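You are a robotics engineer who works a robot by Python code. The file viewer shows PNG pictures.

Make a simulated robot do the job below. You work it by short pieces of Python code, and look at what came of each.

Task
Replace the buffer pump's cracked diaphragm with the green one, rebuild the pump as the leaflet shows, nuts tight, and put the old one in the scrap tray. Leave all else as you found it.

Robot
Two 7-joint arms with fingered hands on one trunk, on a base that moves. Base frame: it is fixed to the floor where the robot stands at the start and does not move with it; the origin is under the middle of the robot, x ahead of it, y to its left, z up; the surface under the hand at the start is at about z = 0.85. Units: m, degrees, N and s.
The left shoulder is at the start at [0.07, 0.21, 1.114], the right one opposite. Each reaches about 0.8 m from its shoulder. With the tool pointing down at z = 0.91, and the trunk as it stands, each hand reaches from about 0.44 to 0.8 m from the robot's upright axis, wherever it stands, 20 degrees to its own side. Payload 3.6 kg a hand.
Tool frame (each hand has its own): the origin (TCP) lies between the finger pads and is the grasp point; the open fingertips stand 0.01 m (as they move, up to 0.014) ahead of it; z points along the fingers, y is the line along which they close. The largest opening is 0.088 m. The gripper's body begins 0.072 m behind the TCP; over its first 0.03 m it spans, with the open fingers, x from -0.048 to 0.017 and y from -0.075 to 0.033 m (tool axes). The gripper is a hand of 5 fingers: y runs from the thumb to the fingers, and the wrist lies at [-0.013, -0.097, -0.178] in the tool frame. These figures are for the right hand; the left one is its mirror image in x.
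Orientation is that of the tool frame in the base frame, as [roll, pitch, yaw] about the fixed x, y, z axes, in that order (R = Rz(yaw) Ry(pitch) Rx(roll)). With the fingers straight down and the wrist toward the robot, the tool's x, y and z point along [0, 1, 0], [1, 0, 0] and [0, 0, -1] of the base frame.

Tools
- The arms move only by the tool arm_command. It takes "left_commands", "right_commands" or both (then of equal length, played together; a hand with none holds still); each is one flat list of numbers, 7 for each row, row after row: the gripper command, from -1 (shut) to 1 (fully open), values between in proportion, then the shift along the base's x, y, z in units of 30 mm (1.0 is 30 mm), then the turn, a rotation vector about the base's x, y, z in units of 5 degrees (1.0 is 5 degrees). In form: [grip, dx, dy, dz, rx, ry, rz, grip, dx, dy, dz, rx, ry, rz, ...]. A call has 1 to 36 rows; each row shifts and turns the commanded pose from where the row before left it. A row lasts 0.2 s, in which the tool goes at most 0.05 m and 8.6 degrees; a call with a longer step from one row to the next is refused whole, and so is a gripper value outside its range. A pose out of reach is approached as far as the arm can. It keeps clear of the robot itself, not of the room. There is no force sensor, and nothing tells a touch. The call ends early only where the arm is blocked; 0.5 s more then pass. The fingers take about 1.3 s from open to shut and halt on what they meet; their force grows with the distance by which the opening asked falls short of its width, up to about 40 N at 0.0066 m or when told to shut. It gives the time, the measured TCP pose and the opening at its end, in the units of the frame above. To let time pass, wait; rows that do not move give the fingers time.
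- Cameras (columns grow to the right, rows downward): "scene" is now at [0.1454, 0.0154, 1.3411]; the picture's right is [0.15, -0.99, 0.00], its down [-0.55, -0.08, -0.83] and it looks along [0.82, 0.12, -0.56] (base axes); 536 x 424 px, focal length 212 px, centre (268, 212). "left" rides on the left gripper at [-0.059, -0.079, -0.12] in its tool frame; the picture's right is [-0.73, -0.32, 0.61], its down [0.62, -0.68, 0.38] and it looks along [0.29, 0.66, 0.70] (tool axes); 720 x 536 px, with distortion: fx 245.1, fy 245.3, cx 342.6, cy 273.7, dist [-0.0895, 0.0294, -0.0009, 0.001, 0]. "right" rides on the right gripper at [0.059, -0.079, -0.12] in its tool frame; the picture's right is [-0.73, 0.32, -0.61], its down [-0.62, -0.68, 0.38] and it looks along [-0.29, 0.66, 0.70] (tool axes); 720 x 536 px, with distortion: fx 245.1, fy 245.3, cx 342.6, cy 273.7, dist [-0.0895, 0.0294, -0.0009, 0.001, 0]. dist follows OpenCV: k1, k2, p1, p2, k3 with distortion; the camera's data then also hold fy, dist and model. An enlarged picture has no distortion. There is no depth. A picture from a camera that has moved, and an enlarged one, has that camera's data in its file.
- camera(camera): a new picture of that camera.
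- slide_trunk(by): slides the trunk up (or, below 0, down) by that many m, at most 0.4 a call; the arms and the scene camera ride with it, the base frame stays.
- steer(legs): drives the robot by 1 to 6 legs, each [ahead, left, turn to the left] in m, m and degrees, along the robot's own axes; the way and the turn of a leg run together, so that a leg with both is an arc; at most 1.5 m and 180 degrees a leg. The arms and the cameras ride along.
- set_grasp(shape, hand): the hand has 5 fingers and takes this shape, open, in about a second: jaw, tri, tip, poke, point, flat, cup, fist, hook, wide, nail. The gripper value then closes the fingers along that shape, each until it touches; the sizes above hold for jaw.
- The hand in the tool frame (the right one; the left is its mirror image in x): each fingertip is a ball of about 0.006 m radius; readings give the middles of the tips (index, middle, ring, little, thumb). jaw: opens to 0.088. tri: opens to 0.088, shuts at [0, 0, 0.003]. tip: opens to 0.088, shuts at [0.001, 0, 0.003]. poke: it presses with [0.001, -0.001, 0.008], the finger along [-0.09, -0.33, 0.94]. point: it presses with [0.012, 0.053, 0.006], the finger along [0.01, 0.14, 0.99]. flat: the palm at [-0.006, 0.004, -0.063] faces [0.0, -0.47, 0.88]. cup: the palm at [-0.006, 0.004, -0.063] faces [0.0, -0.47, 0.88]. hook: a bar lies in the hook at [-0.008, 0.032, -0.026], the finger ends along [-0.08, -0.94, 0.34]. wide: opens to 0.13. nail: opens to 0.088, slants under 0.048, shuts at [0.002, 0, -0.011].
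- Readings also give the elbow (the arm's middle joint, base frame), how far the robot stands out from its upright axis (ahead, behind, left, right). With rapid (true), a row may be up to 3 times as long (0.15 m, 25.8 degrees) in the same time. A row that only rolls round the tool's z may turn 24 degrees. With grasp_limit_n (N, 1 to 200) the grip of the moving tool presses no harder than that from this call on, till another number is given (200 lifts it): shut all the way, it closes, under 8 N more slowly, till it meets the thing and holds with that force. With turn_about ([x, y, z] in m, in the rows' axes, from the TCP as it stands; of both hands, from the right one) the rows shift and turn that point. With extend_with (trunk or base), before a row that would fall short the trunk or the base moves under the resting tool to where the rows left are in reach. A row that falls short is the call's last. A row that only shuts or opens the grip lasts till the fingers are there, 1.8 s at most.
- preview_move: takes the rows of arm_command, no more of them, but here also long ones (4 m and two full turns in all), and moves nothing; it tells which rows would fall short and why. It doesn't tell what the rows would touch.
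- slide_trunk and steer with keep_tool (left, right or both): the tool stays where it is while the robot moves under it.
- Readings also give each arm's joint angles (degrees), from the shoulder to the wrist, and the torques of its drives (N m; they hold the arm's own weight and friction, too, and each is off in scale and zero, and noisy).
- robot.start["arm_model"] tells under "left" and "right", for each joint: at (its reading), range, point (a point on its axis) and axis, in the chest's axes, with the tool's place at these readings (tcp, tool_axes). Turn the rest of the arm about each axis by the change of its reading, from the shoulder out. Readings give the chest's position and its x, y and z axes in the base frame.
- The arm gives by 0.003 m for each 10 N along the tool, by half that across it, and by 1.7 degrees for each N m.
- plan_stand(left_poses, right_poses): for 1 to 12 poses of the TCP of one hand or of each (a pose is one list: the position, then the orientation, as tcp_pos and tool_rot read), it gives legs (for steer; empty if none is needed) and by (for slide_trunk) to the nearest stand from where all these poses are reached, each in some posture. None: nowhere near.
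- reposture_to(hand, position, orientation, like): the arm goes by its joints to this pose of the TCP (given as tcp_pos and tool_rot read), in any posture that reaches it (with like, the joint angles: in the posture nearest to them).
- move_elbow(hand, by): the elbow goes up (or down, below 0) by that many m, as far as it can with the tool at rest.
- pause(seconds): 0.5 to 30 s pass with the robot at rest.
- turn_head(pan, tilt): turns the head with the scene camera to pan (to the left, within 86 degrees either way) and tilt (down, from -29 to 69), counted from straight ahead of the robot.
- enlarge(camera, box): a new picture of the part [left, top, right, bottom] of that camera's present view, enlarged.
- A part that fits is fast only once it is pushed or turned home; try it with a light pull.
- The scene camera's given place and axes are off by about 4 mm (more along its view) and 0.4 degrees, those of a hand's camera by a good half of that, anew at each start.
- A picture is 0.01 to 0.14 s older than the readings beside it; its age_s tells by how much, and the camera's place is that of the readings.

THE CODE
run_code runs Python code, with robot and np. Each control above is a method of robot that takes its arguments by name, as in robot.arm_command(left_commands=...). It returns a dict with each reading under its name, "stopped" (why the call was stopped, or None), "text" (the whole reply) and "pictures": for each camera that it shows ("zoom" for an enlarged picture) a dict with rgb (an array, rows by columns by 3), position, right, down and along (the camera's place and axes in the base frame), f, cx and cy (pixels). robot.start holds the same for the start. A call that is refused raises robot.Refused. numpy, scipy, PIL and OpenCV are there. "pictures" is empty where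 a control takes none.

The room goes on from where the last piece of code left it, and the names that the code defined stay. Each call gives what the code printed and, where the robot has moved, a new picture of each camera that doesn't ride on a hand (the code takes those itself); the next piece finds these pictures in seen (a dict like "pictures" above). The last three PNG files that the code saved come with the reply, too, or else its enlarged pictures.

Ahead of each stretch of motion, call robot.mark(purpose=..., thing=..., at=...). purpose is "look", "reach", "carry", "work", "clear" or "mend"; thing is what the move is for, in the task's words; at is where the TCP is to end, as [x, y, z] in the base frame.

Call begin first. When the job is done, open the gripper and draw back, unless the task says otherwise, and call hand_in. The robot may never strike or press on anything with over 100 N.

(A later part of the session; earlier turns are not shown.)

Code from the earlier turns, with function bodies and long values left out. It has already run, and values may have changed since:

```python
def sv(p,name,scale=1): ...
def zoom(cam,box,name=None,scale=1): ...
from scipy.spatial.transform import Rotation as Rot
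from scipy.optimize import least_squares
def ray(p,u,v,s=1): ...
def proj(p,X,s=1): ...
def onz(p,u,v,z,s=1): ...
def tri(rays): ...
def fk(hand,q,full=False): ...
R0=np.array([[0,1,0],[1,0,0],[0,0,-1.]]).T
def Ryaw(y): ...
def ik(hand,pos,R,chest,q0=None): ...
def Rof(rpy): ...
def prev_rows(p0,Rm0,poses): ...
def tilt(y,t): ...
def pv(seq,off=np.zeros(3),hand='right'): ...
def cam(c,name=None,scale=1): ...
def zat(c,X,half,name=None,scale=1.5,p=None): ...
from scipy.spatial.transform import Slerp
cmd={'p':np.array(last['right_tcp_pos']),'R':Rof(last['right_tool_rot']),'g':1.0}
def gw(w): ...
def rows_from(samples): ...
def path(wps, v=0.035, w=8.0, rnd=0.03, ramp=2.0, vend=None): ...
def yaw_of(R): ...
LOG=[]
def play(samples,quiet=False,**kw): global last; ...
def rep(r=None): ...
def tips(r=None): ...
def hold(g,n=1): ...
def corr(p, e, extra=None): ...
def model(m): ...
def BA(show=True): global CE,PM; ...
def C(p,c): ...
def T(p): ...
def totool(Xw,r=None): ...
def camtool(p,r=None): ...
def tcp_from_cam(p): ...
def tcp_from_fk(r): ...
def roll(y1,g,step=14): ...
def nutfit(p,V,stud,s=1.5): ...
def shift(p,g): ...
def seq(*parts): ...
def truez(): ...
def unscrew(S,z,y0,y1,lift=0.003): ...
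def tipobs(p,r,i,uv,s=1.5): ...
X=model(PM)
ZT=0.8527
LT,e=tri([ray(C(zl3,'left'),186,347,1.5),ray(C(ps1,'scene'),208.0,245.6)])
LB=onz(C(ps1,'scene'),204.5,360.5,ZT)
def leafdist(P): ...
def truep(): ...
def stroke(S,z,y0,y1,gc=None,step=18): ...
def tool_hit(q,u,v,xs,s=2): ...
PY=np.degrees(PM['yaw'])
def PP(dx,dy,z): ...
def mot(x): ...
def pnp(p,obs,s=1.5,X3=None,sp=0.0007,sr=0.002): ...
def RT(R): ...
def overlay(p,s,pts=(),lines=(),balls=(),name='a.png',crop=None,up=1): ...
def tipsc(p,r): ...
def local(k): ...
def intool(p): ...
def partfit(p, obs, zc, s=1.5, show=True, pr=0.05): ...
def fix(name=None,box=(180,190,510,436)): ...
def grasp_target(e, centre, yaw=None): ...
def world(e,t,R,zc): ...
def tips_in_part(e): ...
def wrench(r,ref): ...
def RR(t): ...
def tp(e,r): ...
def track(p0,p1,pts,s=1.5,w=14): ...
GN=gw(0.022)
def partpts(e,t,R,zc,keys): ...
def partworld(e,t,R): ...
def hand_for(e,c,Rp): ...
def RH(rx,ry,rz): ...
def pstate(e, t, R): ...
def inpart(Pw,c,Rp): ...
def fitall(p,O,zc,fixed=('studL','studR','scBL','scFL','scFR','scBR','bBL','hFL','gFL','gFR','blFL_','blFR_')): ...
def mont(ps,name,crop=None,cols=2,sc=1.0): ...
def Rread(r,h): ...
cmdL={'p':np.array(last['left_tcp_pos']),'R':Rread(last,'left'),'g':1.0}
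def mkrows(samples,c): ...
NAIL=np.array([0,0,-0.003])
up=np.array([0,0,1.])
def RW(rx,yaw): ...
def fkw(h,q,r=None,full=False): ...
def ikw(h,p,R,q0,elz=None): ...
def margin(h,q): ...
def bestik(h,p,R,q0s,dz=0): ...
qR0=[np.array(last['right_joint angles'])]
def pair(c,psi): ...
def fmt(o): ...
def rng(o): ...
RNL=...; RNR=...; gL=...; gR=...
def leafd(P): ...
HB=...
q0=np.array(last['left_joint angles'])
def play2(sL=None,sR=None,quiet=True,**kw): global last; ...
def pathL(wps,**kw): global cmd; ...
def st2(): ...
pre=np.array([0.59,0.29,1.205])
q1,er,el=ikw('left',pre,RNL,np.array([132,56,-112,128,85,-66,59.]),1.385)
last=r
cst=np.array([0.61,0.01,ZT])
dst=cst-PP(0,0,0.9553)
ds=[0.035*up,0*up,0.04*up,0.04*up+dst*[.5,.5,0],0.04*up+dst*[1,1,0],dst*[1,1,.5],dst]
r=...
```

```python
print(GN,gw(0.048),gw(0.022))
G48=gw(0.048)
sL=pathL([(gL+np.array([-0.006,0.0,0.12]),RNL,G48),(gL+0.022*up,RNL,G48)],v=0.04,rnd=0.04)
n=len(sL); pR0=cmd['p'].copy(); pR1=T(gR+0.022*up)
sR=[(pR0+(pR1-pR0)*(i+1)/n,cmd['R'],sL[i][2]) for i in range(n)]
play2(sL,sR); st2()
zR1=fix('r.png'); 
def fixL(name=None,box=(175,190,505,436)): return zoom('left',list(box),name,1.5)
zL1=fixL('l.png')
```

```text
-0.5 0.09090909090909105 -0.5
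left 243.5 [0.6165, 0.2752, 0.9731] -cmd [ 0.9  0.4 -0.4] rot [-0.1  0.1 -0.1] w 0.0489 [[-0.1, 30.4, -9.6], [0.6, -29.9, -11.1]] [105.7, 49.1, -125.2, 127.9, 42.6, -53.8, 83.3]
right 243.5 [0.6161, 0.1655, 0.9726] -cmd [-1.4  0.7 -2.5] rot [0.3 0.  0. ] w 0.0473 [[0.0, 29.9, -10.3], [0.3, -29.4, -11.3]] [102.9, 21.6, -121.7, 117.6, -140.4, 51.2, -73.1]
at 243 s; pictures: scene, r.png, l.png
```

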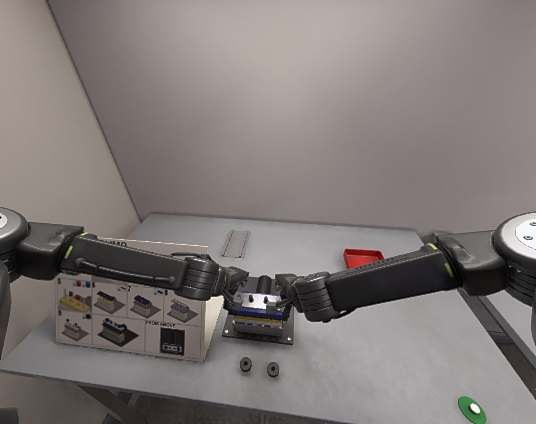

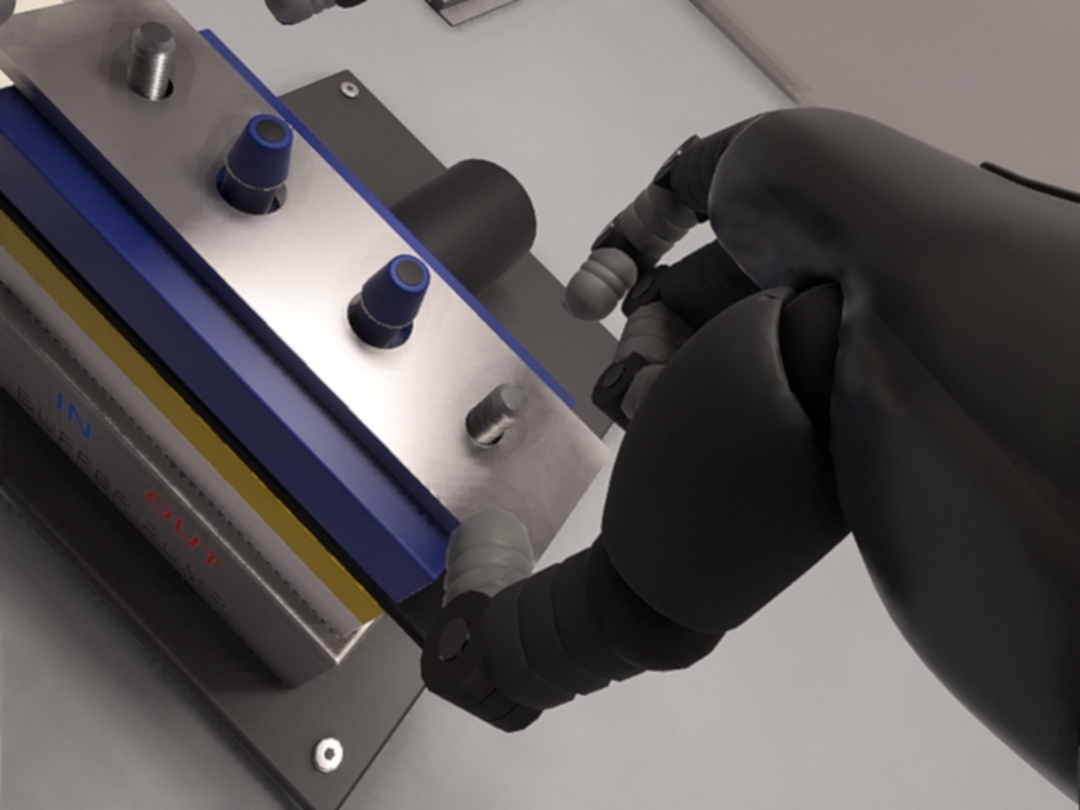

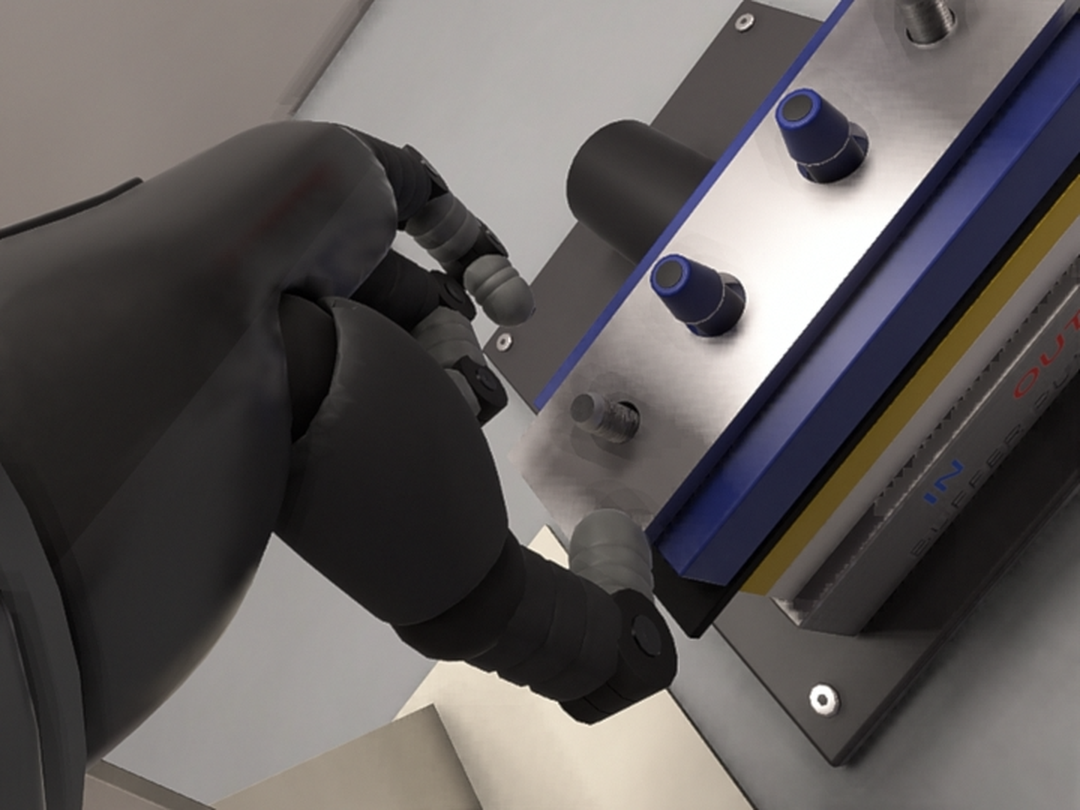

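```python
def campnp(p,obs,c,s=1.5,sp=0.003,sr=0.004,XX=None):
    XX=XX or X
    q=C(p,c); ks=list(obs)
    def mk(x):
        Rr=Rot.from_rotvec(x[3:]).as_matrix(); d=dict(q)
        d['position']=np.array(q['position'])+x[:3]
        for k in('right','down','along'): d[k]=Rr@np.array(q[k])
        return d
    def f(x):
        d=mk(x); return np.concatenate([np.array(proj(d,XX[k]))[:2]-np.array(obs[k])/s for k in ks]+[x[:3]/sp*0.7,x[3:]/sr*0.7])
    sol=least_squares(f,np.zeros(6)); res=f(sol.x)[:-6].reshape(-1,2)*s
    print(c,'corr mm',np.round(sol.x[:3]*1000,1),'deg',np.round(np.degrees(sol.x[3:]),2),'res',dict(zip(ks,np.round(res,1).tolist())))
    return mk(sol.x),q
OR={'studL':(153,38),'studR':(509,399),'barbL':(270,131),'barbR':(409,272),'scBL':(349,90),'scFR':(328,754)}
OL={'studL':(585,408),'barbL':(670,273),'barbR':(796,108),'scBL':(504,342),'scBR':(744,21),'scFL':(823,700)}
qR,qR0_=campnp(zR1,OR,'right'); qL,qL0_=campnp(zL1,OL,'left')
def handpose(q,q0,h):
    # move the reported tool with the camera's correction
    A0=np.array([q0['right'],q0['down'],q0['along']]).T; A=np.array([q['right'],q['down'],q['along']]).T; D=A@A0.T
    t=np.array(last[h+'_tcp_pos']); return np.array(q['position'])+D@(t-np.array(q0['position'])), D@Rread(last,h)
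for h,q,q0,nm in(('right',qR,qR0_,'r.png'),('left',qL,qL0_,'l.png')):
    t,R=handpose(q,q0,h); tw=t+np.array(last[h+'_fingertips'])@R.T
    print(h,np.round(t,4),inpart(tw[[0,4]],PP(0,0,0.9553),Rot.from_euler('z',PY,degrees=True).as_matrix()))
    overlay(q,1.5,pts=[X[k] for k in ['studL','studR','barbL','barbR','blFL','blFR','blBL','blBR','stFL','stFR','stBL','stBR']],balls=[(tw[0],0.006),(tw[4],0.006)],name=nm)
print(pnp(zR1,OR)[1])
```

```text
Traceback (most recent call last):
  File "code101", line 16, in <module>
    qR,qR0_=campnp(zR1,OR,'right'); qL,qL0_=campnp(zL1,OL,'left')
            ~~~~~~^^^^^^^^^^^^^^^^
  File "code101", line 11, in campnp
    sol=least_squares(f,np.zeros(6)); res=f(sol.x)[:-6].reshape(-1,2)*s
  File "code101", line 10, in f
    d=mk(x); return np.concatenate([np.array(proj(d,XX[k]))[:2]-np.array(obs[k])/s for k in ks]+[x[:3]/sp*0.7,x[3:]/sr*0.7])
                    ~~~~~~~~~~~~~~^^^^^^^^^^^^^^^^^^^^^^^^^^^^^^^^^^^^^^^^^^^^^^^^^^^^^^^^^^^^^^^^^^^^^^^^^^^^^^^^^^^^^^^^^^
ValueError: all the input arrays must have same number of dimensions, but the array at index 0 has 2 dimension(s) and the array at index 6 has 1 dimension(s)
at 243 s; pictures: none, as the robot has not moved
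```

```python
def pj(q,P): return np.array(proj(q,P)).reshape(-1)[:2]
def campnp(p,obs,c,s=1.5,sp=0.003,sr=0.004,XX=None):
    XX=XX or X
    q=C(p,c); ks=list(obs)
    def mk(x):
        Rr=Rot.from_rotvec(x[3:]).as_matrix(); d=dict(q)
        d['position']=np.array(q['position'])+x[:3]
        for k in('right','down','along'): d[k]=Rr@np.array(q[k])
        return d
    def f(x):
        d=mk(x); return np.concatenate([pj(d,XX[k])-np.array(obs[k])/s for k in ks]+[x[:3]/sp*0.7,x[3:]/sr*0.7])
    sol=least_squares(f,np.zeros(6)); res=f(sol.x)[:-6].reshape(-1,2)*s
    print(c,'corr mm',np.round(sol.x[:3]*1000,1),'deg',np.round(np.degrees(sol.x[3:]),2),'res',dict(zip(ks,np.round(res,1).tolist())))
    return mk(sol.x),q
qR,qR0_=campnp(zR1,OR,'right'); qL,qL0_=campnp(zL1,OL,'left')
RPY=Rot.from_euler('z',PY,degrees=True).as_matrix()
def handpose(q,q0,h):
    A0=np.array([q0['right'],q0['down'],q0['along']]).T; A=np.array([q['right'],q['down'],q['along']]).T; D=A@A0.T
    t=np.array(last[h+'_tcp_pos']); return np.array(q['position'])+D@(t-np.array(q0['position'])), D@Rread(last,h)
for h,q,q0,nm in(('right',qR,qR0_,'r.png'),('left',qL,qL0_,'l.png')):
    t,R=handpose(q,q0,h); tw=t+np.array(last[h+'_fingertips'])@R.T
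    print(h,np.round(t,4),inpart(tw[[0,4]],PP(0,0,0.9553),RPY))
    overlay(q,1.5,pts=[X[k] for k in ['studL','studR','barbL','barbR','blFL','blFR','blBL','blBR','stFL','stFR','stBL','stBR']],balls=[(tw[0],0.006),(tw[4],0.006)],name=nm)
print(pnp(zR1,OR)[1])
```

```text
right corr mm [-0.7  0.2  0.4] deg [ 0.04 -0.1   0.02] res {'studL': [2.2, -2.9], 'studR': [3.1, -1.9], 'barbL': [-2.5, 2.7], 'barbR': [-2.7, 2.2], 'scBL': [0.1, 0.5], 'scFR': [-0.1, -0.5]}
left corr mm [-1.6  1.6  1.1] deg [ 0.14 -0.12 -0.12] res {'studL': [-2.7, -0.7], 'barbL': [0.6, 1.2], 'barbR': [1.6, -0.0], 'scBL': [-0.1, 0.1], 'scBR': [-0.4, 0.7], 'scFL': [0.7, -1.0]}
right [0.6156 0.1658 0.9731] [[ 26.1 -48.5  29.6]
 [-30.8 -65.   27.3]]
left [0.6152 0.2769 0.9745] [[ 28.7  47.   28.8]
 [-28.7  65.5  30.3]]
pnp rms px 2.2 corr [-0.3064  0.2638  0.2161  0.3892 -0.4269  0.2664] tcp [0.6158 0.1654 0.9741] -cmd [-1.6734  0.6474 -1.0488] rot [ 0.242  -0.1336 -0.1026]
[0.6158 0.1654 0.9741]
at 243 s; pictures: r.png, l.png
```

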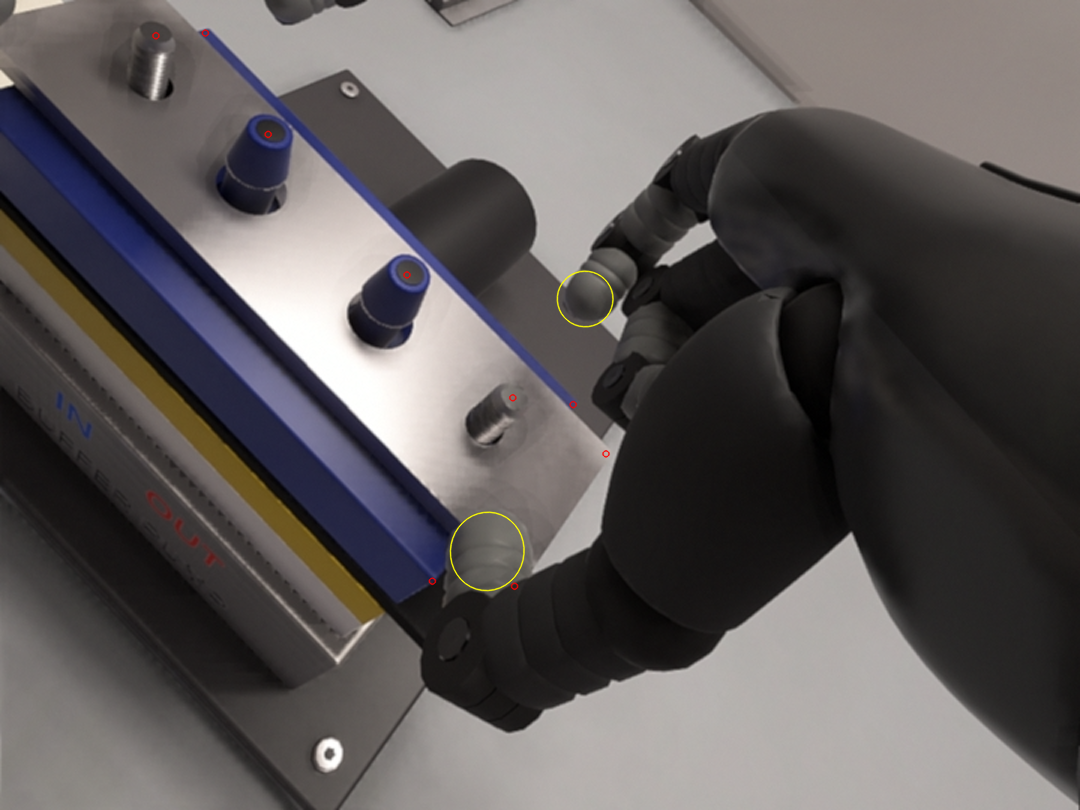

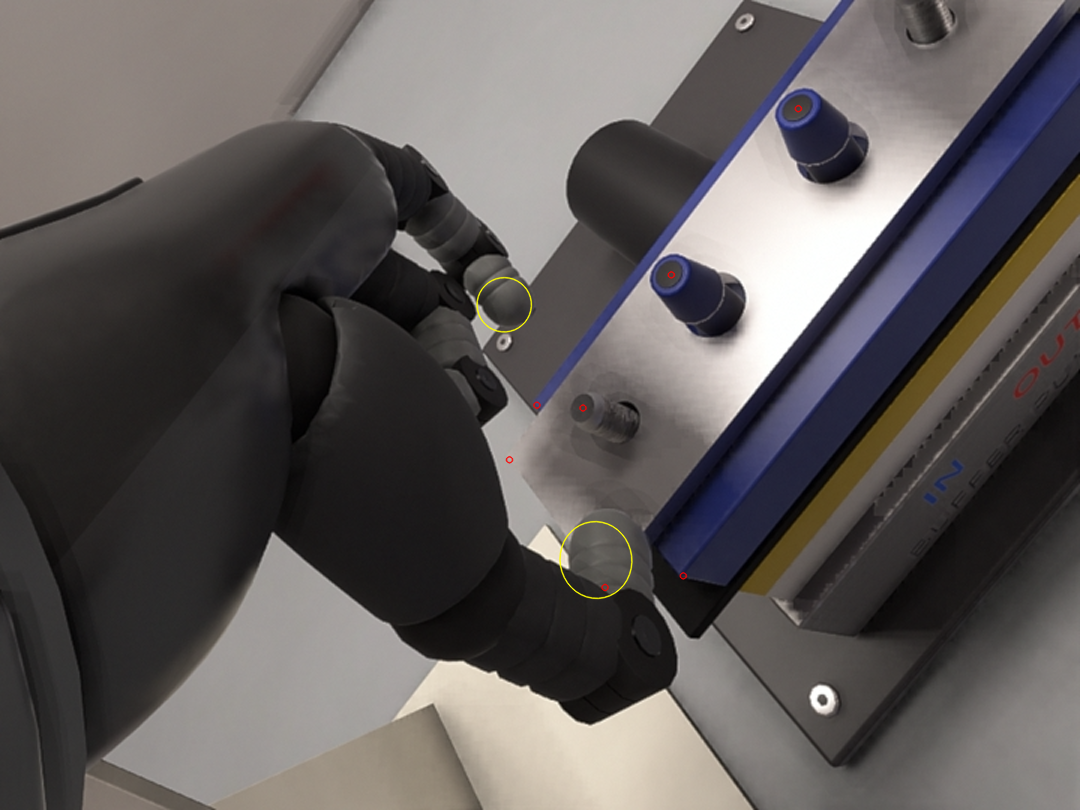

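```python
RNR2=Rot.from_euler('z',PY+17,degrees=True).as_matrix()@Rot.from_euler('x',10,degrees=True).as_matrix()@R0
robot.mark(purpose='reach',thing='steel plate',at=list(np.round(gR,4)))
pRc=cmd['p']+RPY@np.array([0.0013,0.0045,-0.0233]); pLc=cmdL['p']+RPY@np.array([0.0,-0.004,-0.0238])
def lin(c,p1,R1,g,fr):
    sl=Slerp([0,1],Rot.from_matrix([c['R'],R1])); return [(c['p']+(p1-c['p'])*np.array(f if np.ndim(f) else [f]*3),sl(float(np.max(f))).as_matrix(),g) for f in fr]
fr=[(0.5,0.5,0.15),(1,1,0.4),(1,1,0.65),(1,1,0.85),(1,1,1),(1,1,1)]
sR=lin(cmd,pRc,RT(RNR2),G48,fr); sL=lin(cmdL,pLc,RNL,G48,fr)
ref2=last
sR+=[(pRc,RT(RNR2),GN)]*3; sL+=[(pLc,RNL,GN)]*3
play2(sL,sR,grasp_limit_n=12); st2(); print(wrench(last,ref2))
zR2=fix('r.png'); zL2=fixL('l.png')
```

```text
left 246.4 [0.6154, 0.2704, 0.9521] -cmd [-0.3 -0.4  2.4] rot [-0.1 -0.2  0.2] w 0.0375 [[-0.5, 24.4, -11.6], [-0.9, -25.3, -11.5]] [101.3, 47.5, -124.8, 126.2, 38.1, -54.0, 85.9]
right 246.4 [0.6188, 0.1703, 0.9509] -cmd [ 0.1  1.  -0.9] rot [0.2 0.  0.1] w 0.0379 [[0.5, 24.2, -11.0], [1.0, -25.0, -10.6]] [100.5, 19.9, -122.5, 113.6, -138.4, 48.4, -75.1]
[-0.129  -1.303  -1.0981 -0.0168 -0.0329  0.0475]
at 246 s; pictures: scene, r.png, l.png
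```

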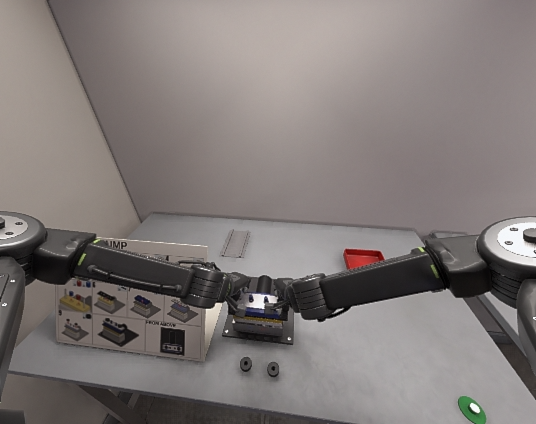

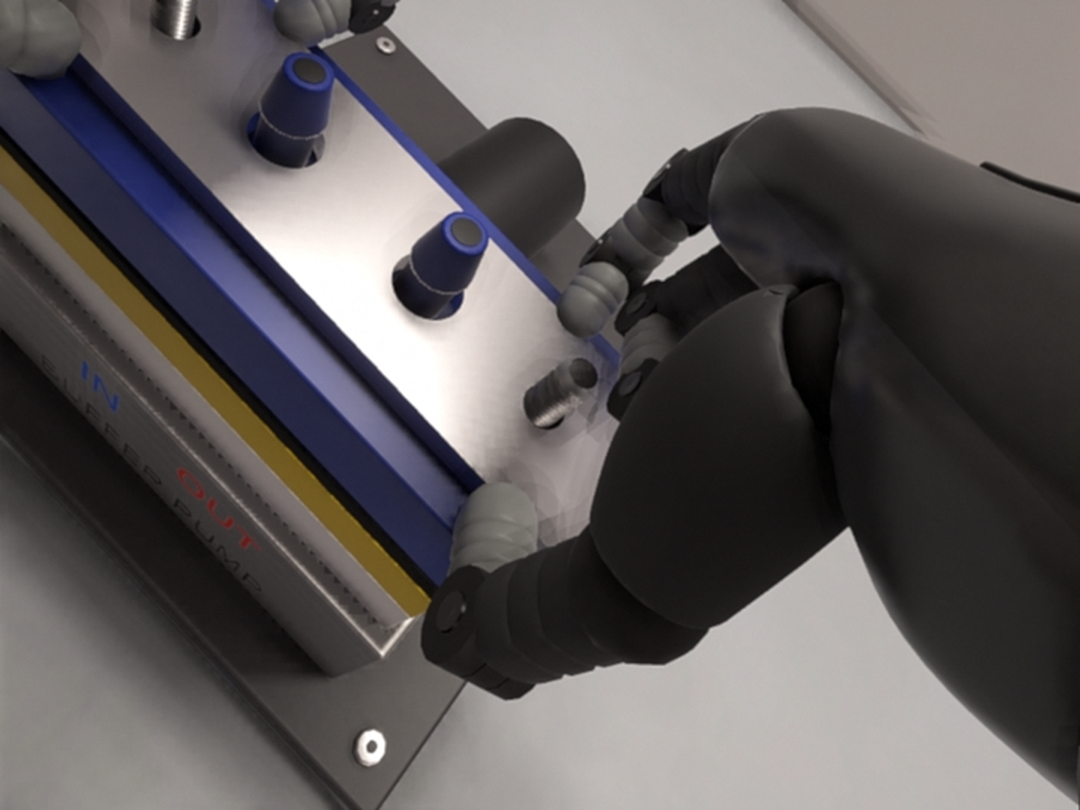

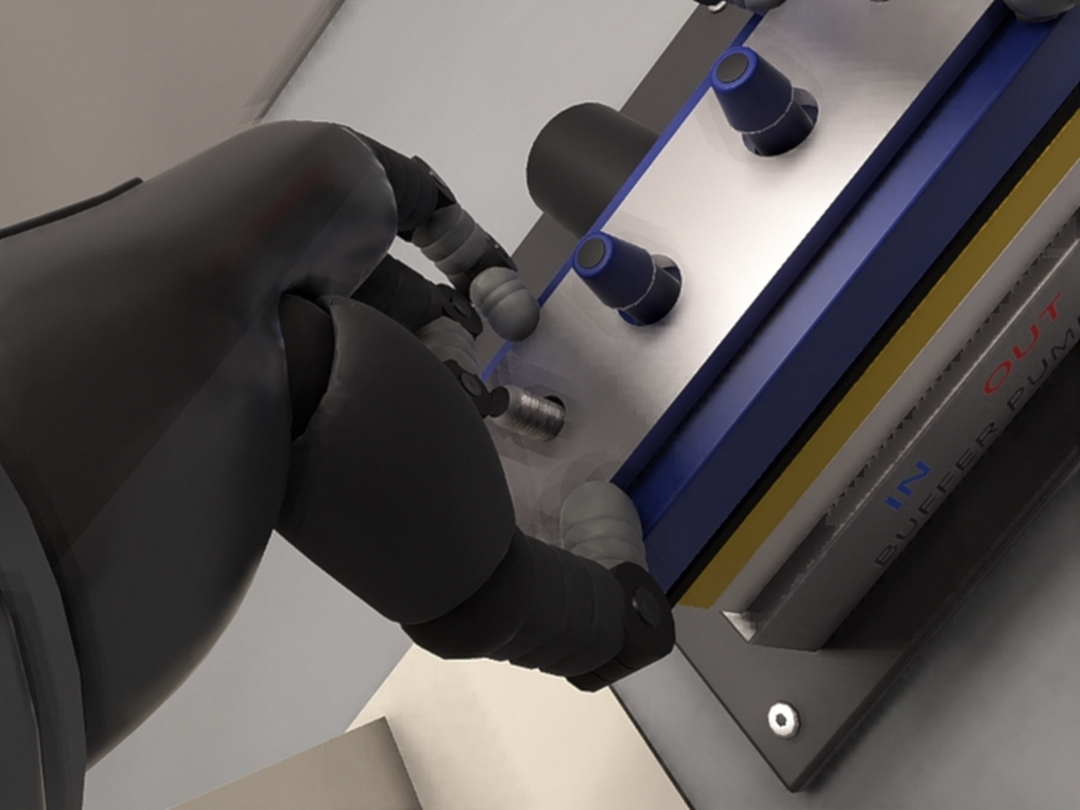

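```python
robot.mark(purpose='carry',thing='steel plate',at=list(np.round(gR+0.04*up,4)))
fr=[0.3,0.7,1.0]
sR=lin(cmd,cmd['p']+0.0095*up,cmd['R'],GN,fr); sL=lin(cmdL,cmdL['p']+0.0105*up,cmdL['R'],GN,fr)
play2(sL,sR); st2(); print(wrench(last,ref2))
zR3=fix('r.png'); zL3=fixL('l.png')
```

```text
left 247.6 [0.6169, 0.2713, 0.9601] -cmd [ 1.2  0.5 -0.1] rot [0.  0.  0.2] w 0.037 [[-1.0, 25.2, -9.6], [-2.3, -25.1, -11.3]] [103.4, 47.6, -125.6, 127.0, 39.6, -53.9, 85.7]
right 247.6 [0.6189, 0.1696, 0.9605] -cmd [ 0.2  0.3 -0.8] rot [0.2 0.  0.1] w 0.0369 [[0.5, 24.2, -11.0], [1.0, -25.0, -10.6]] [101.5, 20.1, -122.1, 114.2, -137.2, 48.6, -75.5]
[-0.5736 -2.2443  3.0073  0.0372 -0.0495  0.0202]
at 248 s; pictures: scene, r.png, l.png
```

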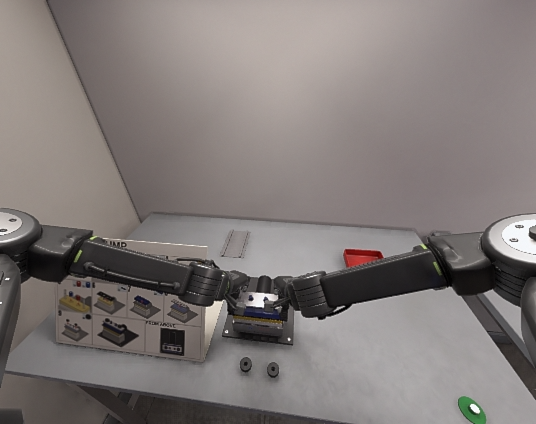

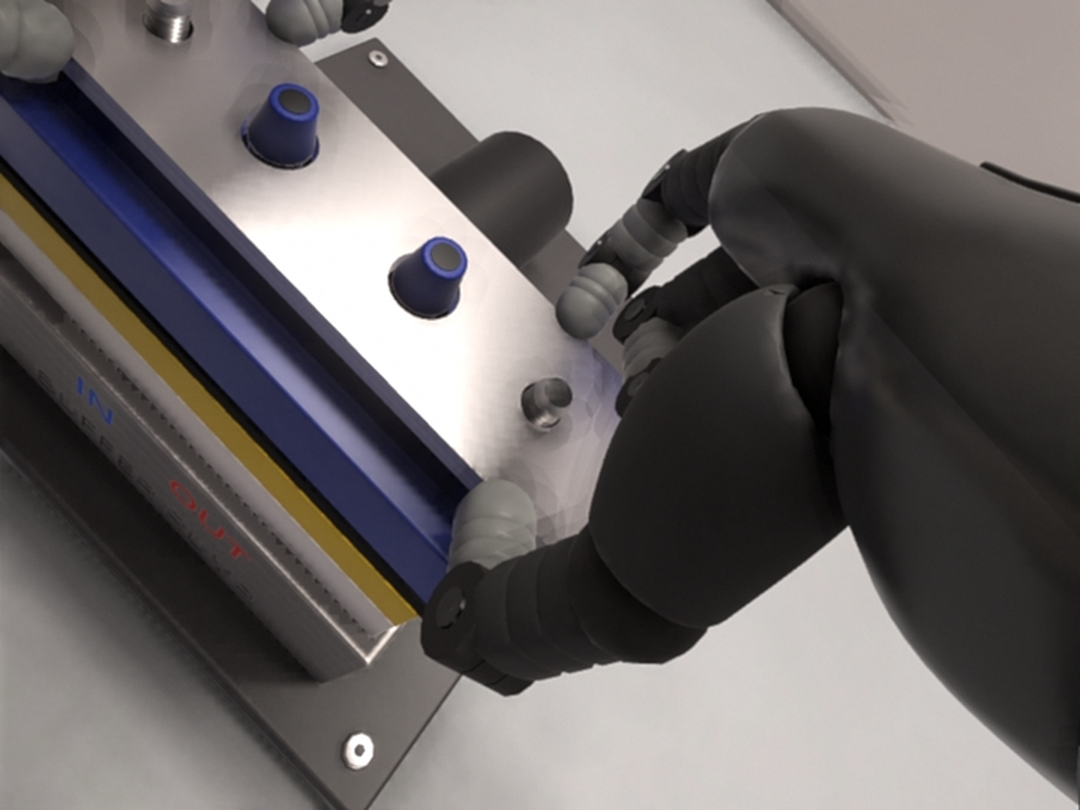

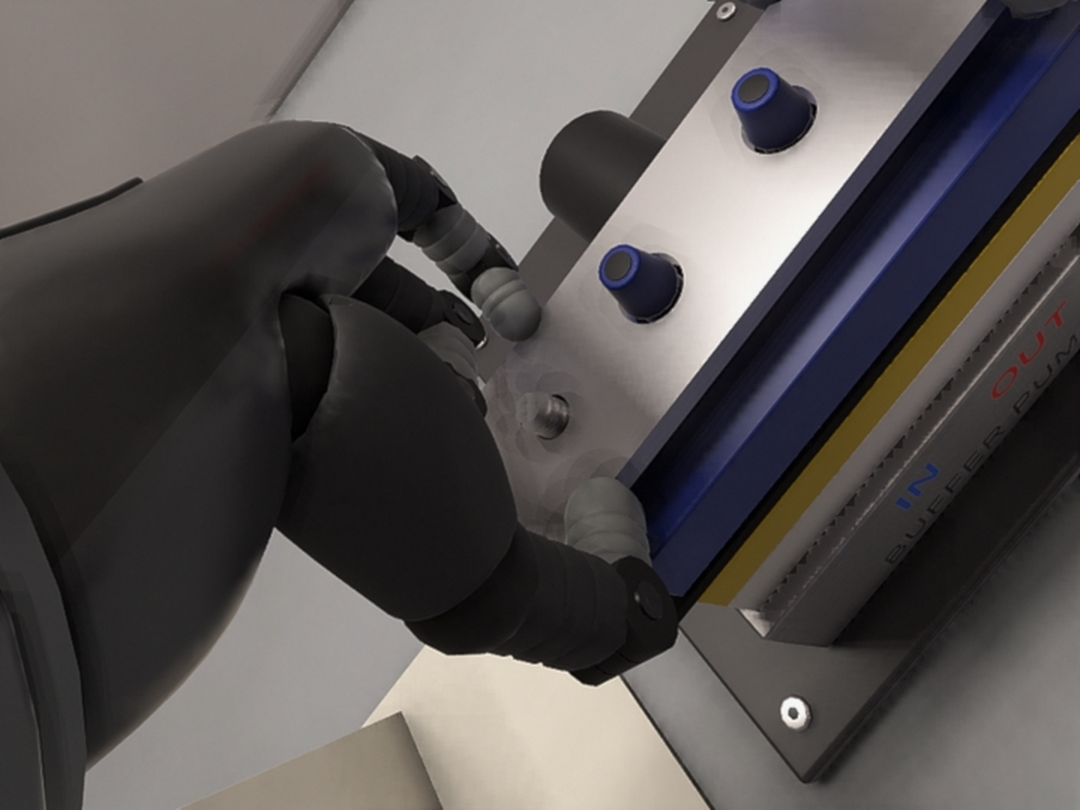

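```python
fr=[0.2,0.5,0.8,1.0]
sR=lin(cmd,cmd['p']+0.027*up,cmd['R'],GN,fr); sL=lin(cmdL,cmdL['p']+0.027*up,cmdL['R'],GN,fr)
play2(sL,sR); st2(); print(wrench(last,ref2))
zR4=fix('r.png'); zL4=fixL('l.png')
```

```text
left 249.1 [0.616, 0.2708, 0.9873] -cmd [ 0.3 -0.   0.1] rot [0.  0.  0.3] w 0.0355 [[-1.0, 25.2, -9.6], [-2.3, -25.1, -11.3]] [107.2, 48.7, -124.1, 128.7, 45.0, -55.2, 83.0]
right 249.1 [0.618, 0.1689, 0.9853] -cmd [-0.7 -0.4 -3. ] rot [ 0.2  0.  -0. ] w 0.0366 [[0.5, 24.2, -11.0], [1.0, -25.0, -10.6]] [105.3, 20.9, -120.8, 115.7, -132.2, 48.9, -77.7]
[ 2.0847  1.7956 -0.4082 -0.0393 -0.0068  0.1038]
at 249 s; pictures: scene, r.png, l.png
```

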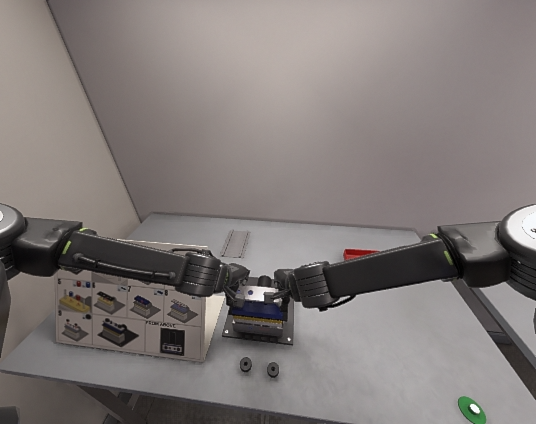

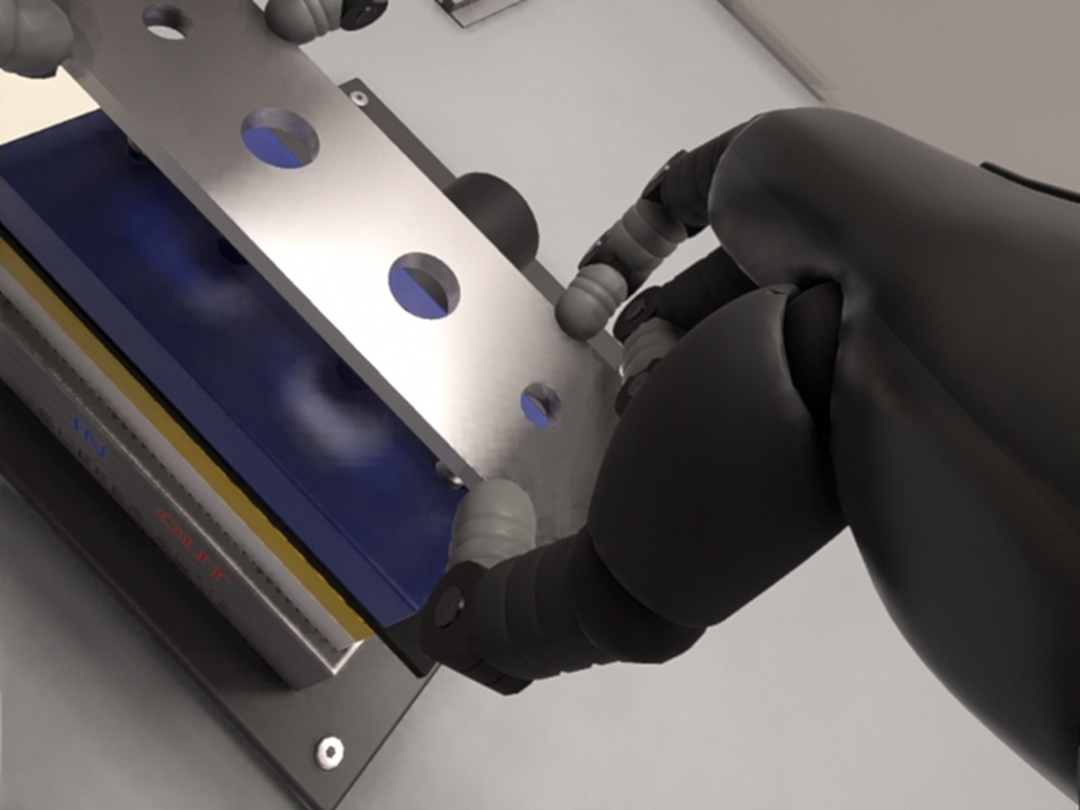

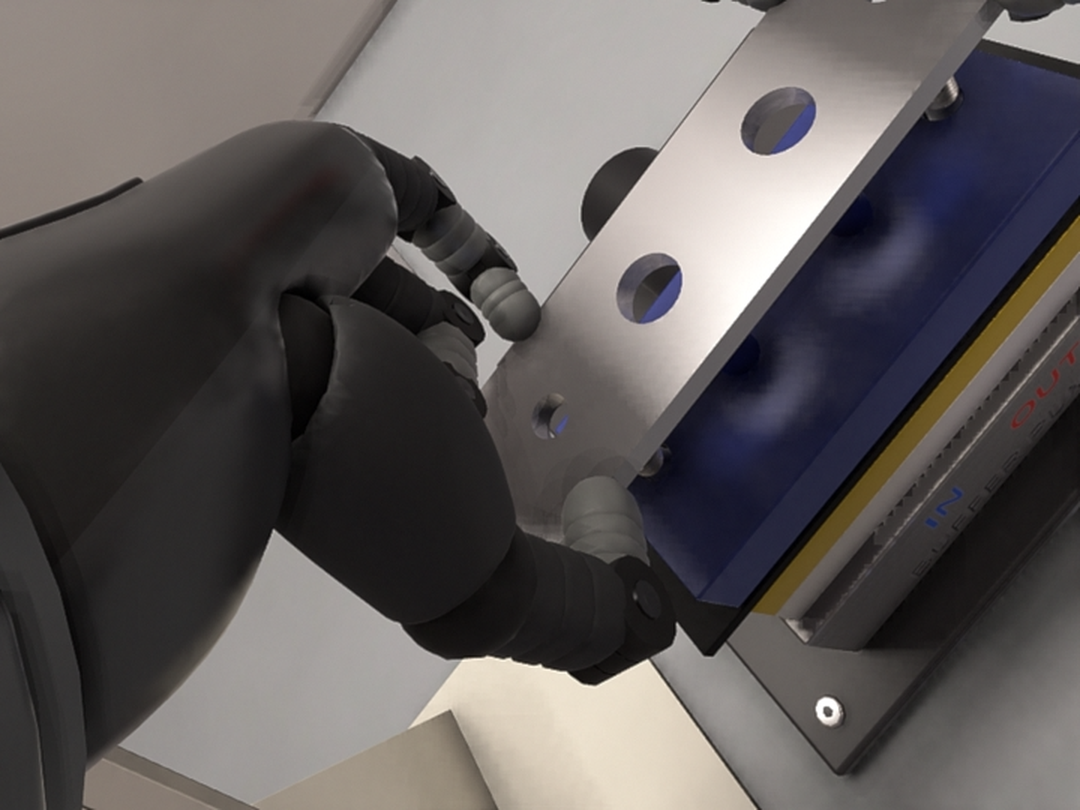

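```python
robot.mark(purpose='carry',thing='steel plate',at=list(np.round(pRc+dst,4)))
off0=cmd['p']-pRc
sR=path([(cmd['p']+dst*[1,1,0],cmd['R'],GN),(pRc+dst+0.012*up,cmd['R'],GN)],v=0.024,rnd=0.03,ramp=3)
dLR=cmdL['p']-cmd['p']
sL=[(s[0]+dLR,cmdL['R'],GN) for s in sR]
print(len(sR))
r=robot.preview_move(left_commands=mkrows(sL,cmdL),right_commands=mkrows(sR,cmd)); print(r['text'][:200])
assert 'every row' in r['text']
sR+=[(pRc+dst+d*up,cmd['R'],GN) for d in(0.006,0.002,0.001)]
sL=[(s[0]+dLR-0.001*up*(i>=len(sR)-3),cmdL['R'],GN) for i,s in enumerate(sR)]
play2(sL,sR); st2()
zR5=fix('r.png'); zL5=fixL('l.png')
```

```text
18
every row is in reach
left fingertips at the last pose, as now bent (base frame): [[0.633, 0.052, 0.87], [0.609, 0.067, 0.909], [0.611, 0.081, 0.915], [0.613, 0.091, 0.92], [0.584, 0.065, 0.871]]
righ
left 253.6 [0.6075, 0.0579, 0.8483] -cmd [-1.3 -2.1  0.2] rot [0.1 0.1 0.4] w 0.0374 [[-1.0, 25.2, -9.6], [-1.2, -25.4, -10.5]] [78.2, 6.8, -116.1, 97.0, 32.4, -65.4, 99.5]
right 253.6 [0.6116, -0.0408, 0.847] -cmd [-0.2  0.7 -3.2] rot [ 0.3 -0.   0. ] w 0.0364 [[0.8, 24.0, -10.5], [1.0, -25.0, -10.6]] [77.4, 57.8, -116.8, 112.9, -152.9, 31.2, -102.3]
at 254 s; pictures: scene, r.png, l.png
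```

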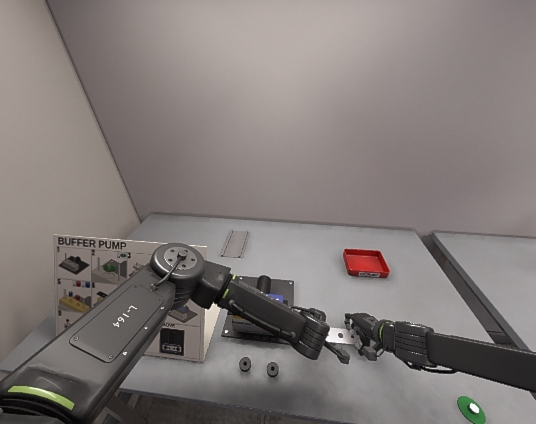

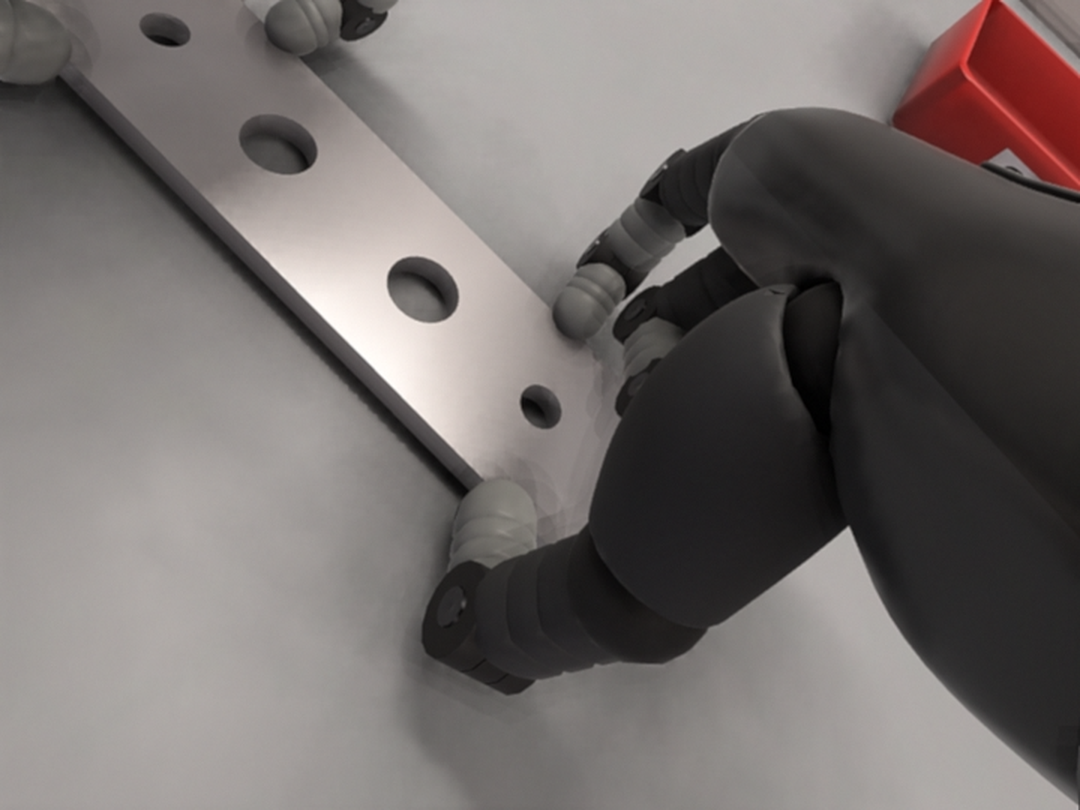

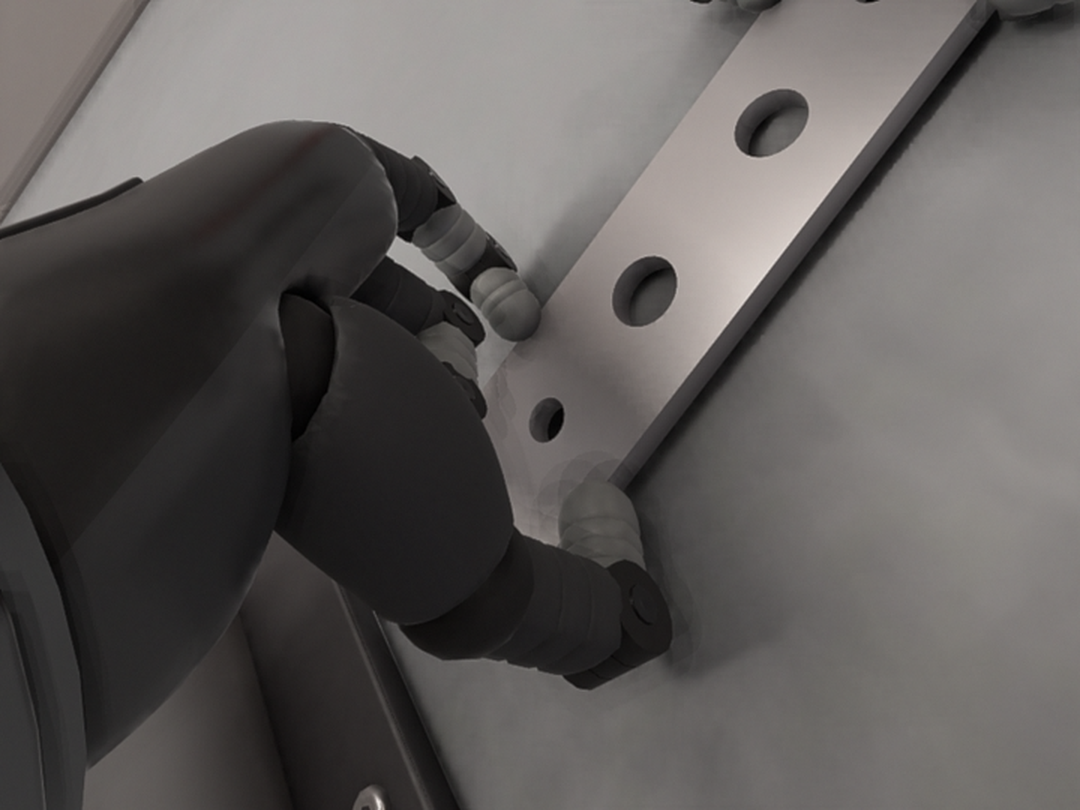

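```python
ref3=last
pR_,pL_=cmd['p']-0.0028*up,cmdL['p']-0.0028*up
sR=lin(cmd,pR_,cmd['R'],GN,[0.7,1,1])+[(pR_,cmd['R'],G48)]*2
sL=lin(cmdL,pL_,cmdL['R'],GN,[0.7,1,1])+[(pL_,cmdL['R'],G48)]*2
play2(sL,sR); st2(); print(wrench(last,ref3))
STEEL={'pR':cmd['p'].copy(),'RR':cmd['R'].copy(),'pL':cmdL['p'].copy(),'RL':cmdL['R'].copy(),'pRc':pRc.copy(),'pLc':pLc.copy(),'read':last}
zR6=fix('r.png'); zL6=fixL('l.png')
```

```text
left 256.0 [0.6094, 0.0575, 0.8461] -cmd [ 0.6 -2.5  0.8] rot [ 0.2  0.1 -0. ] w 0.0481 [[1.3, 31.3, -10.7], [0.4, -31.3, -10.3]] [78.0, 6.8, -116.2, 96.5, 32.5, -64.8, 98.9]
right 256.0 [0.6113, -0.0426, 0.8472] -cmd [-0.5 -1.1 -0.2] rot [0.2 0.2 0.1] w 0.0475 [[0.0, 29.0, -11.4], [-1.3, -30.9, -10.6]] [77.5, 57.7, -116.9, 112.5, -152.4, 30.9, -102.8]
[-0.9738  1.3546 -5.3867  0.0637 -0.0303 -0.0764]
at 256 s; pictures: scene, r.png, l.png
```

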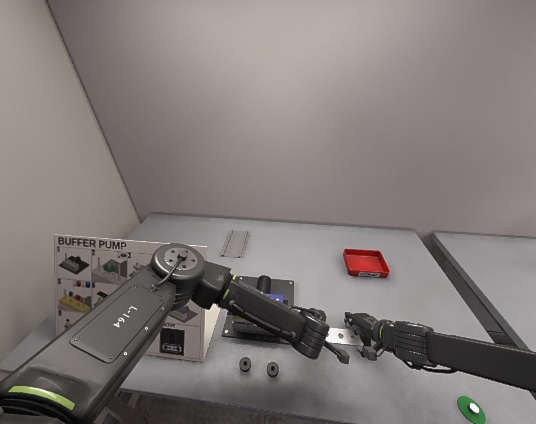

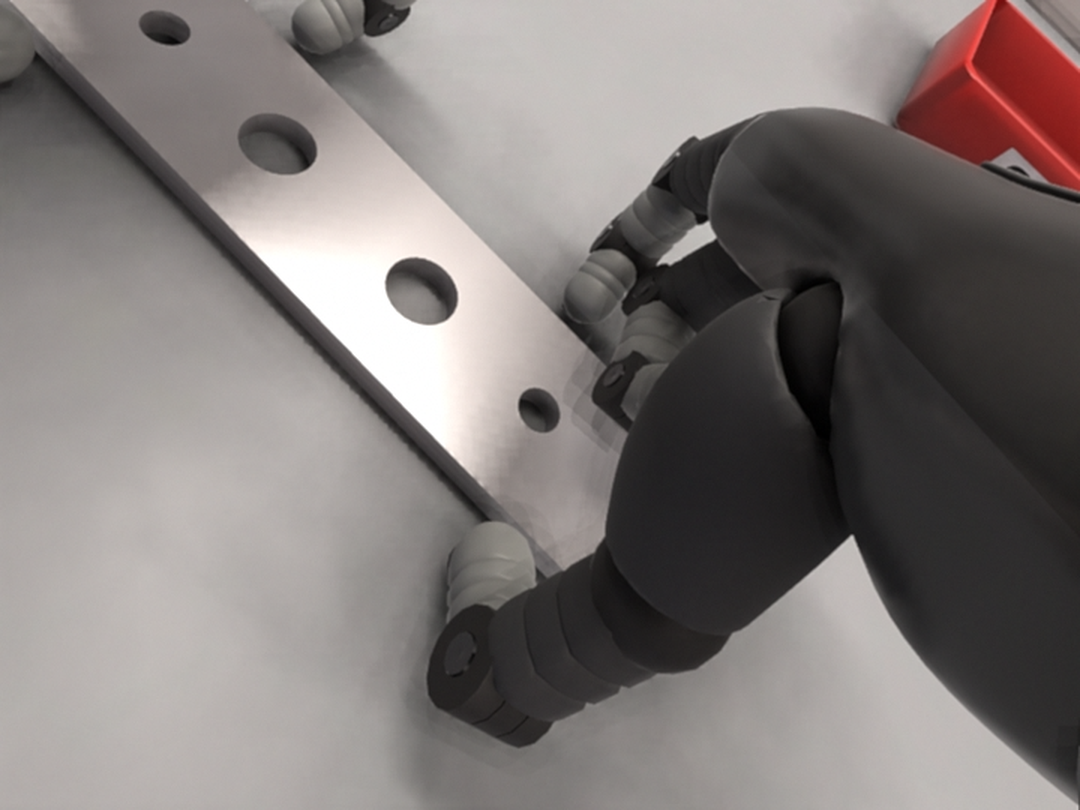

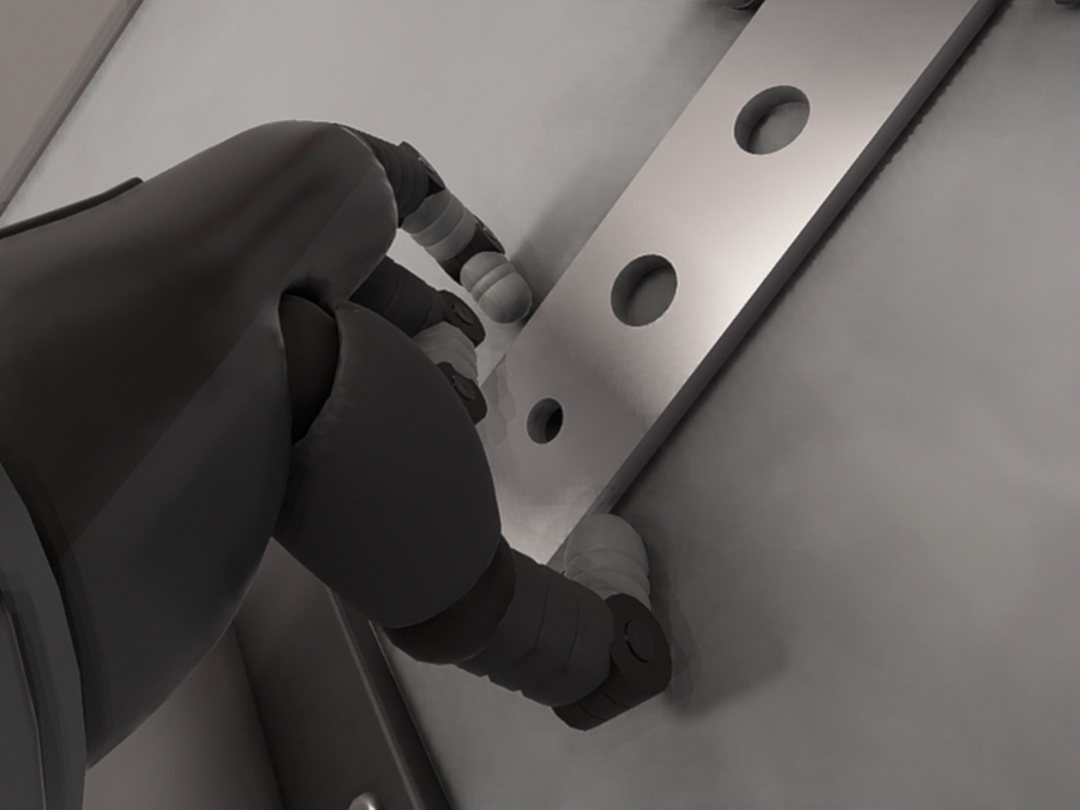

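```python
robot.mark(purpose='reach',thing='blue head',at=list(np.round(PP(0,0.0065,0.995),4)))
PARK=np.array([0.61,0.44,1.195]); RPARK=Ryaw(0)
sL=pathL([(cmdL['p']+0.03*up,RNL,G48),(np.array([0.605,0.07,1.02]),RNL,G48),(np.array([0.60,0.26,1.19]),RNL,G48),(PARK,RPARK,G48)],v=0.045,rnd=0.06)
RB_=RH(4.6,0,1.2)
sR=path([(cmd['p']+0.03*up,cmd['R'],G48),(np.array([0.612,-0.03,1.01]),RNR2,G48),(np.array([0.615,0.12,1.035]),RH(5,0,8),G48),(T(PP(0,0.0065,1.005)),RT(RB_),G48)],v=0.032,rnd=0.05)
print(len(sL),len(sR))
n=max(len(sL),len(sR)); sL+= [sL[-1]]*(n-len(sL)); sR+=[sR[-1]]*(n-len(sR))
print(np.round([np.linalg.norm(a[0]-b[0]) for a,b in zip(sL,sR)],2))
r=robot.preview_move(left_commands=mkrows(sL,cmdL),right_commands=mkrows(sR,cmd)); print(r['text'][:300])
assert 'every row' in r['text']
play2(sL,sR)
last=robot.set_grasp(shape='jaw',hand='right'); cmd['g']=1.0; st2()
z40=fix('r.png'); zl40=zat('left',PP(0,0,0.96),90,'l.png')
```

```text
16 16
[0.1  0.1  0.11 0.11 0.12 0.14 0.16 0.17 0.19 0.21 0.22 0.24 0.25 0.27 0.28 0.29]
every row is in reach
left fingertips at the last pose, as now bent (base frame): [[0.641, 0.44, 1.206], [0.608, 0.447, 1.244], [0.606, 0.461, 1.25], [0.606, 0.471, 1.255], [0.579, 0.44, 1.206]]
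right fingertips at the last pose, as now bent (base frame): [[0.645, 0.225, 1.016], [0.613, 0.215, 1.044
left 260.7 [0.61, 0.4395, 1.1942] -cmd [ 0.  -0.5 -0.8] rot [-0.   0.   0.1] w 0.0476 [[0.1, 29.6, -10.9], [0.4, -31.3, -10.3]] [130.9, 76.4, -106.9, 122.9, 83.3, -78.8, 47.4]
right 260.7 [0.6156, 0.2252, 1.0048] -cmd [-0.5  0.4 -1.8] rot [0.2 0.1 0.1] w 0.0772 [[4.9, 49.1, 1.7], [1.3, -48.4, 0.1]] [101.4, 6.8, -110.4, 107.1, -123.8, 72.0, -69.9]
at 261 s; pictures: scene, r.png, l.png
```

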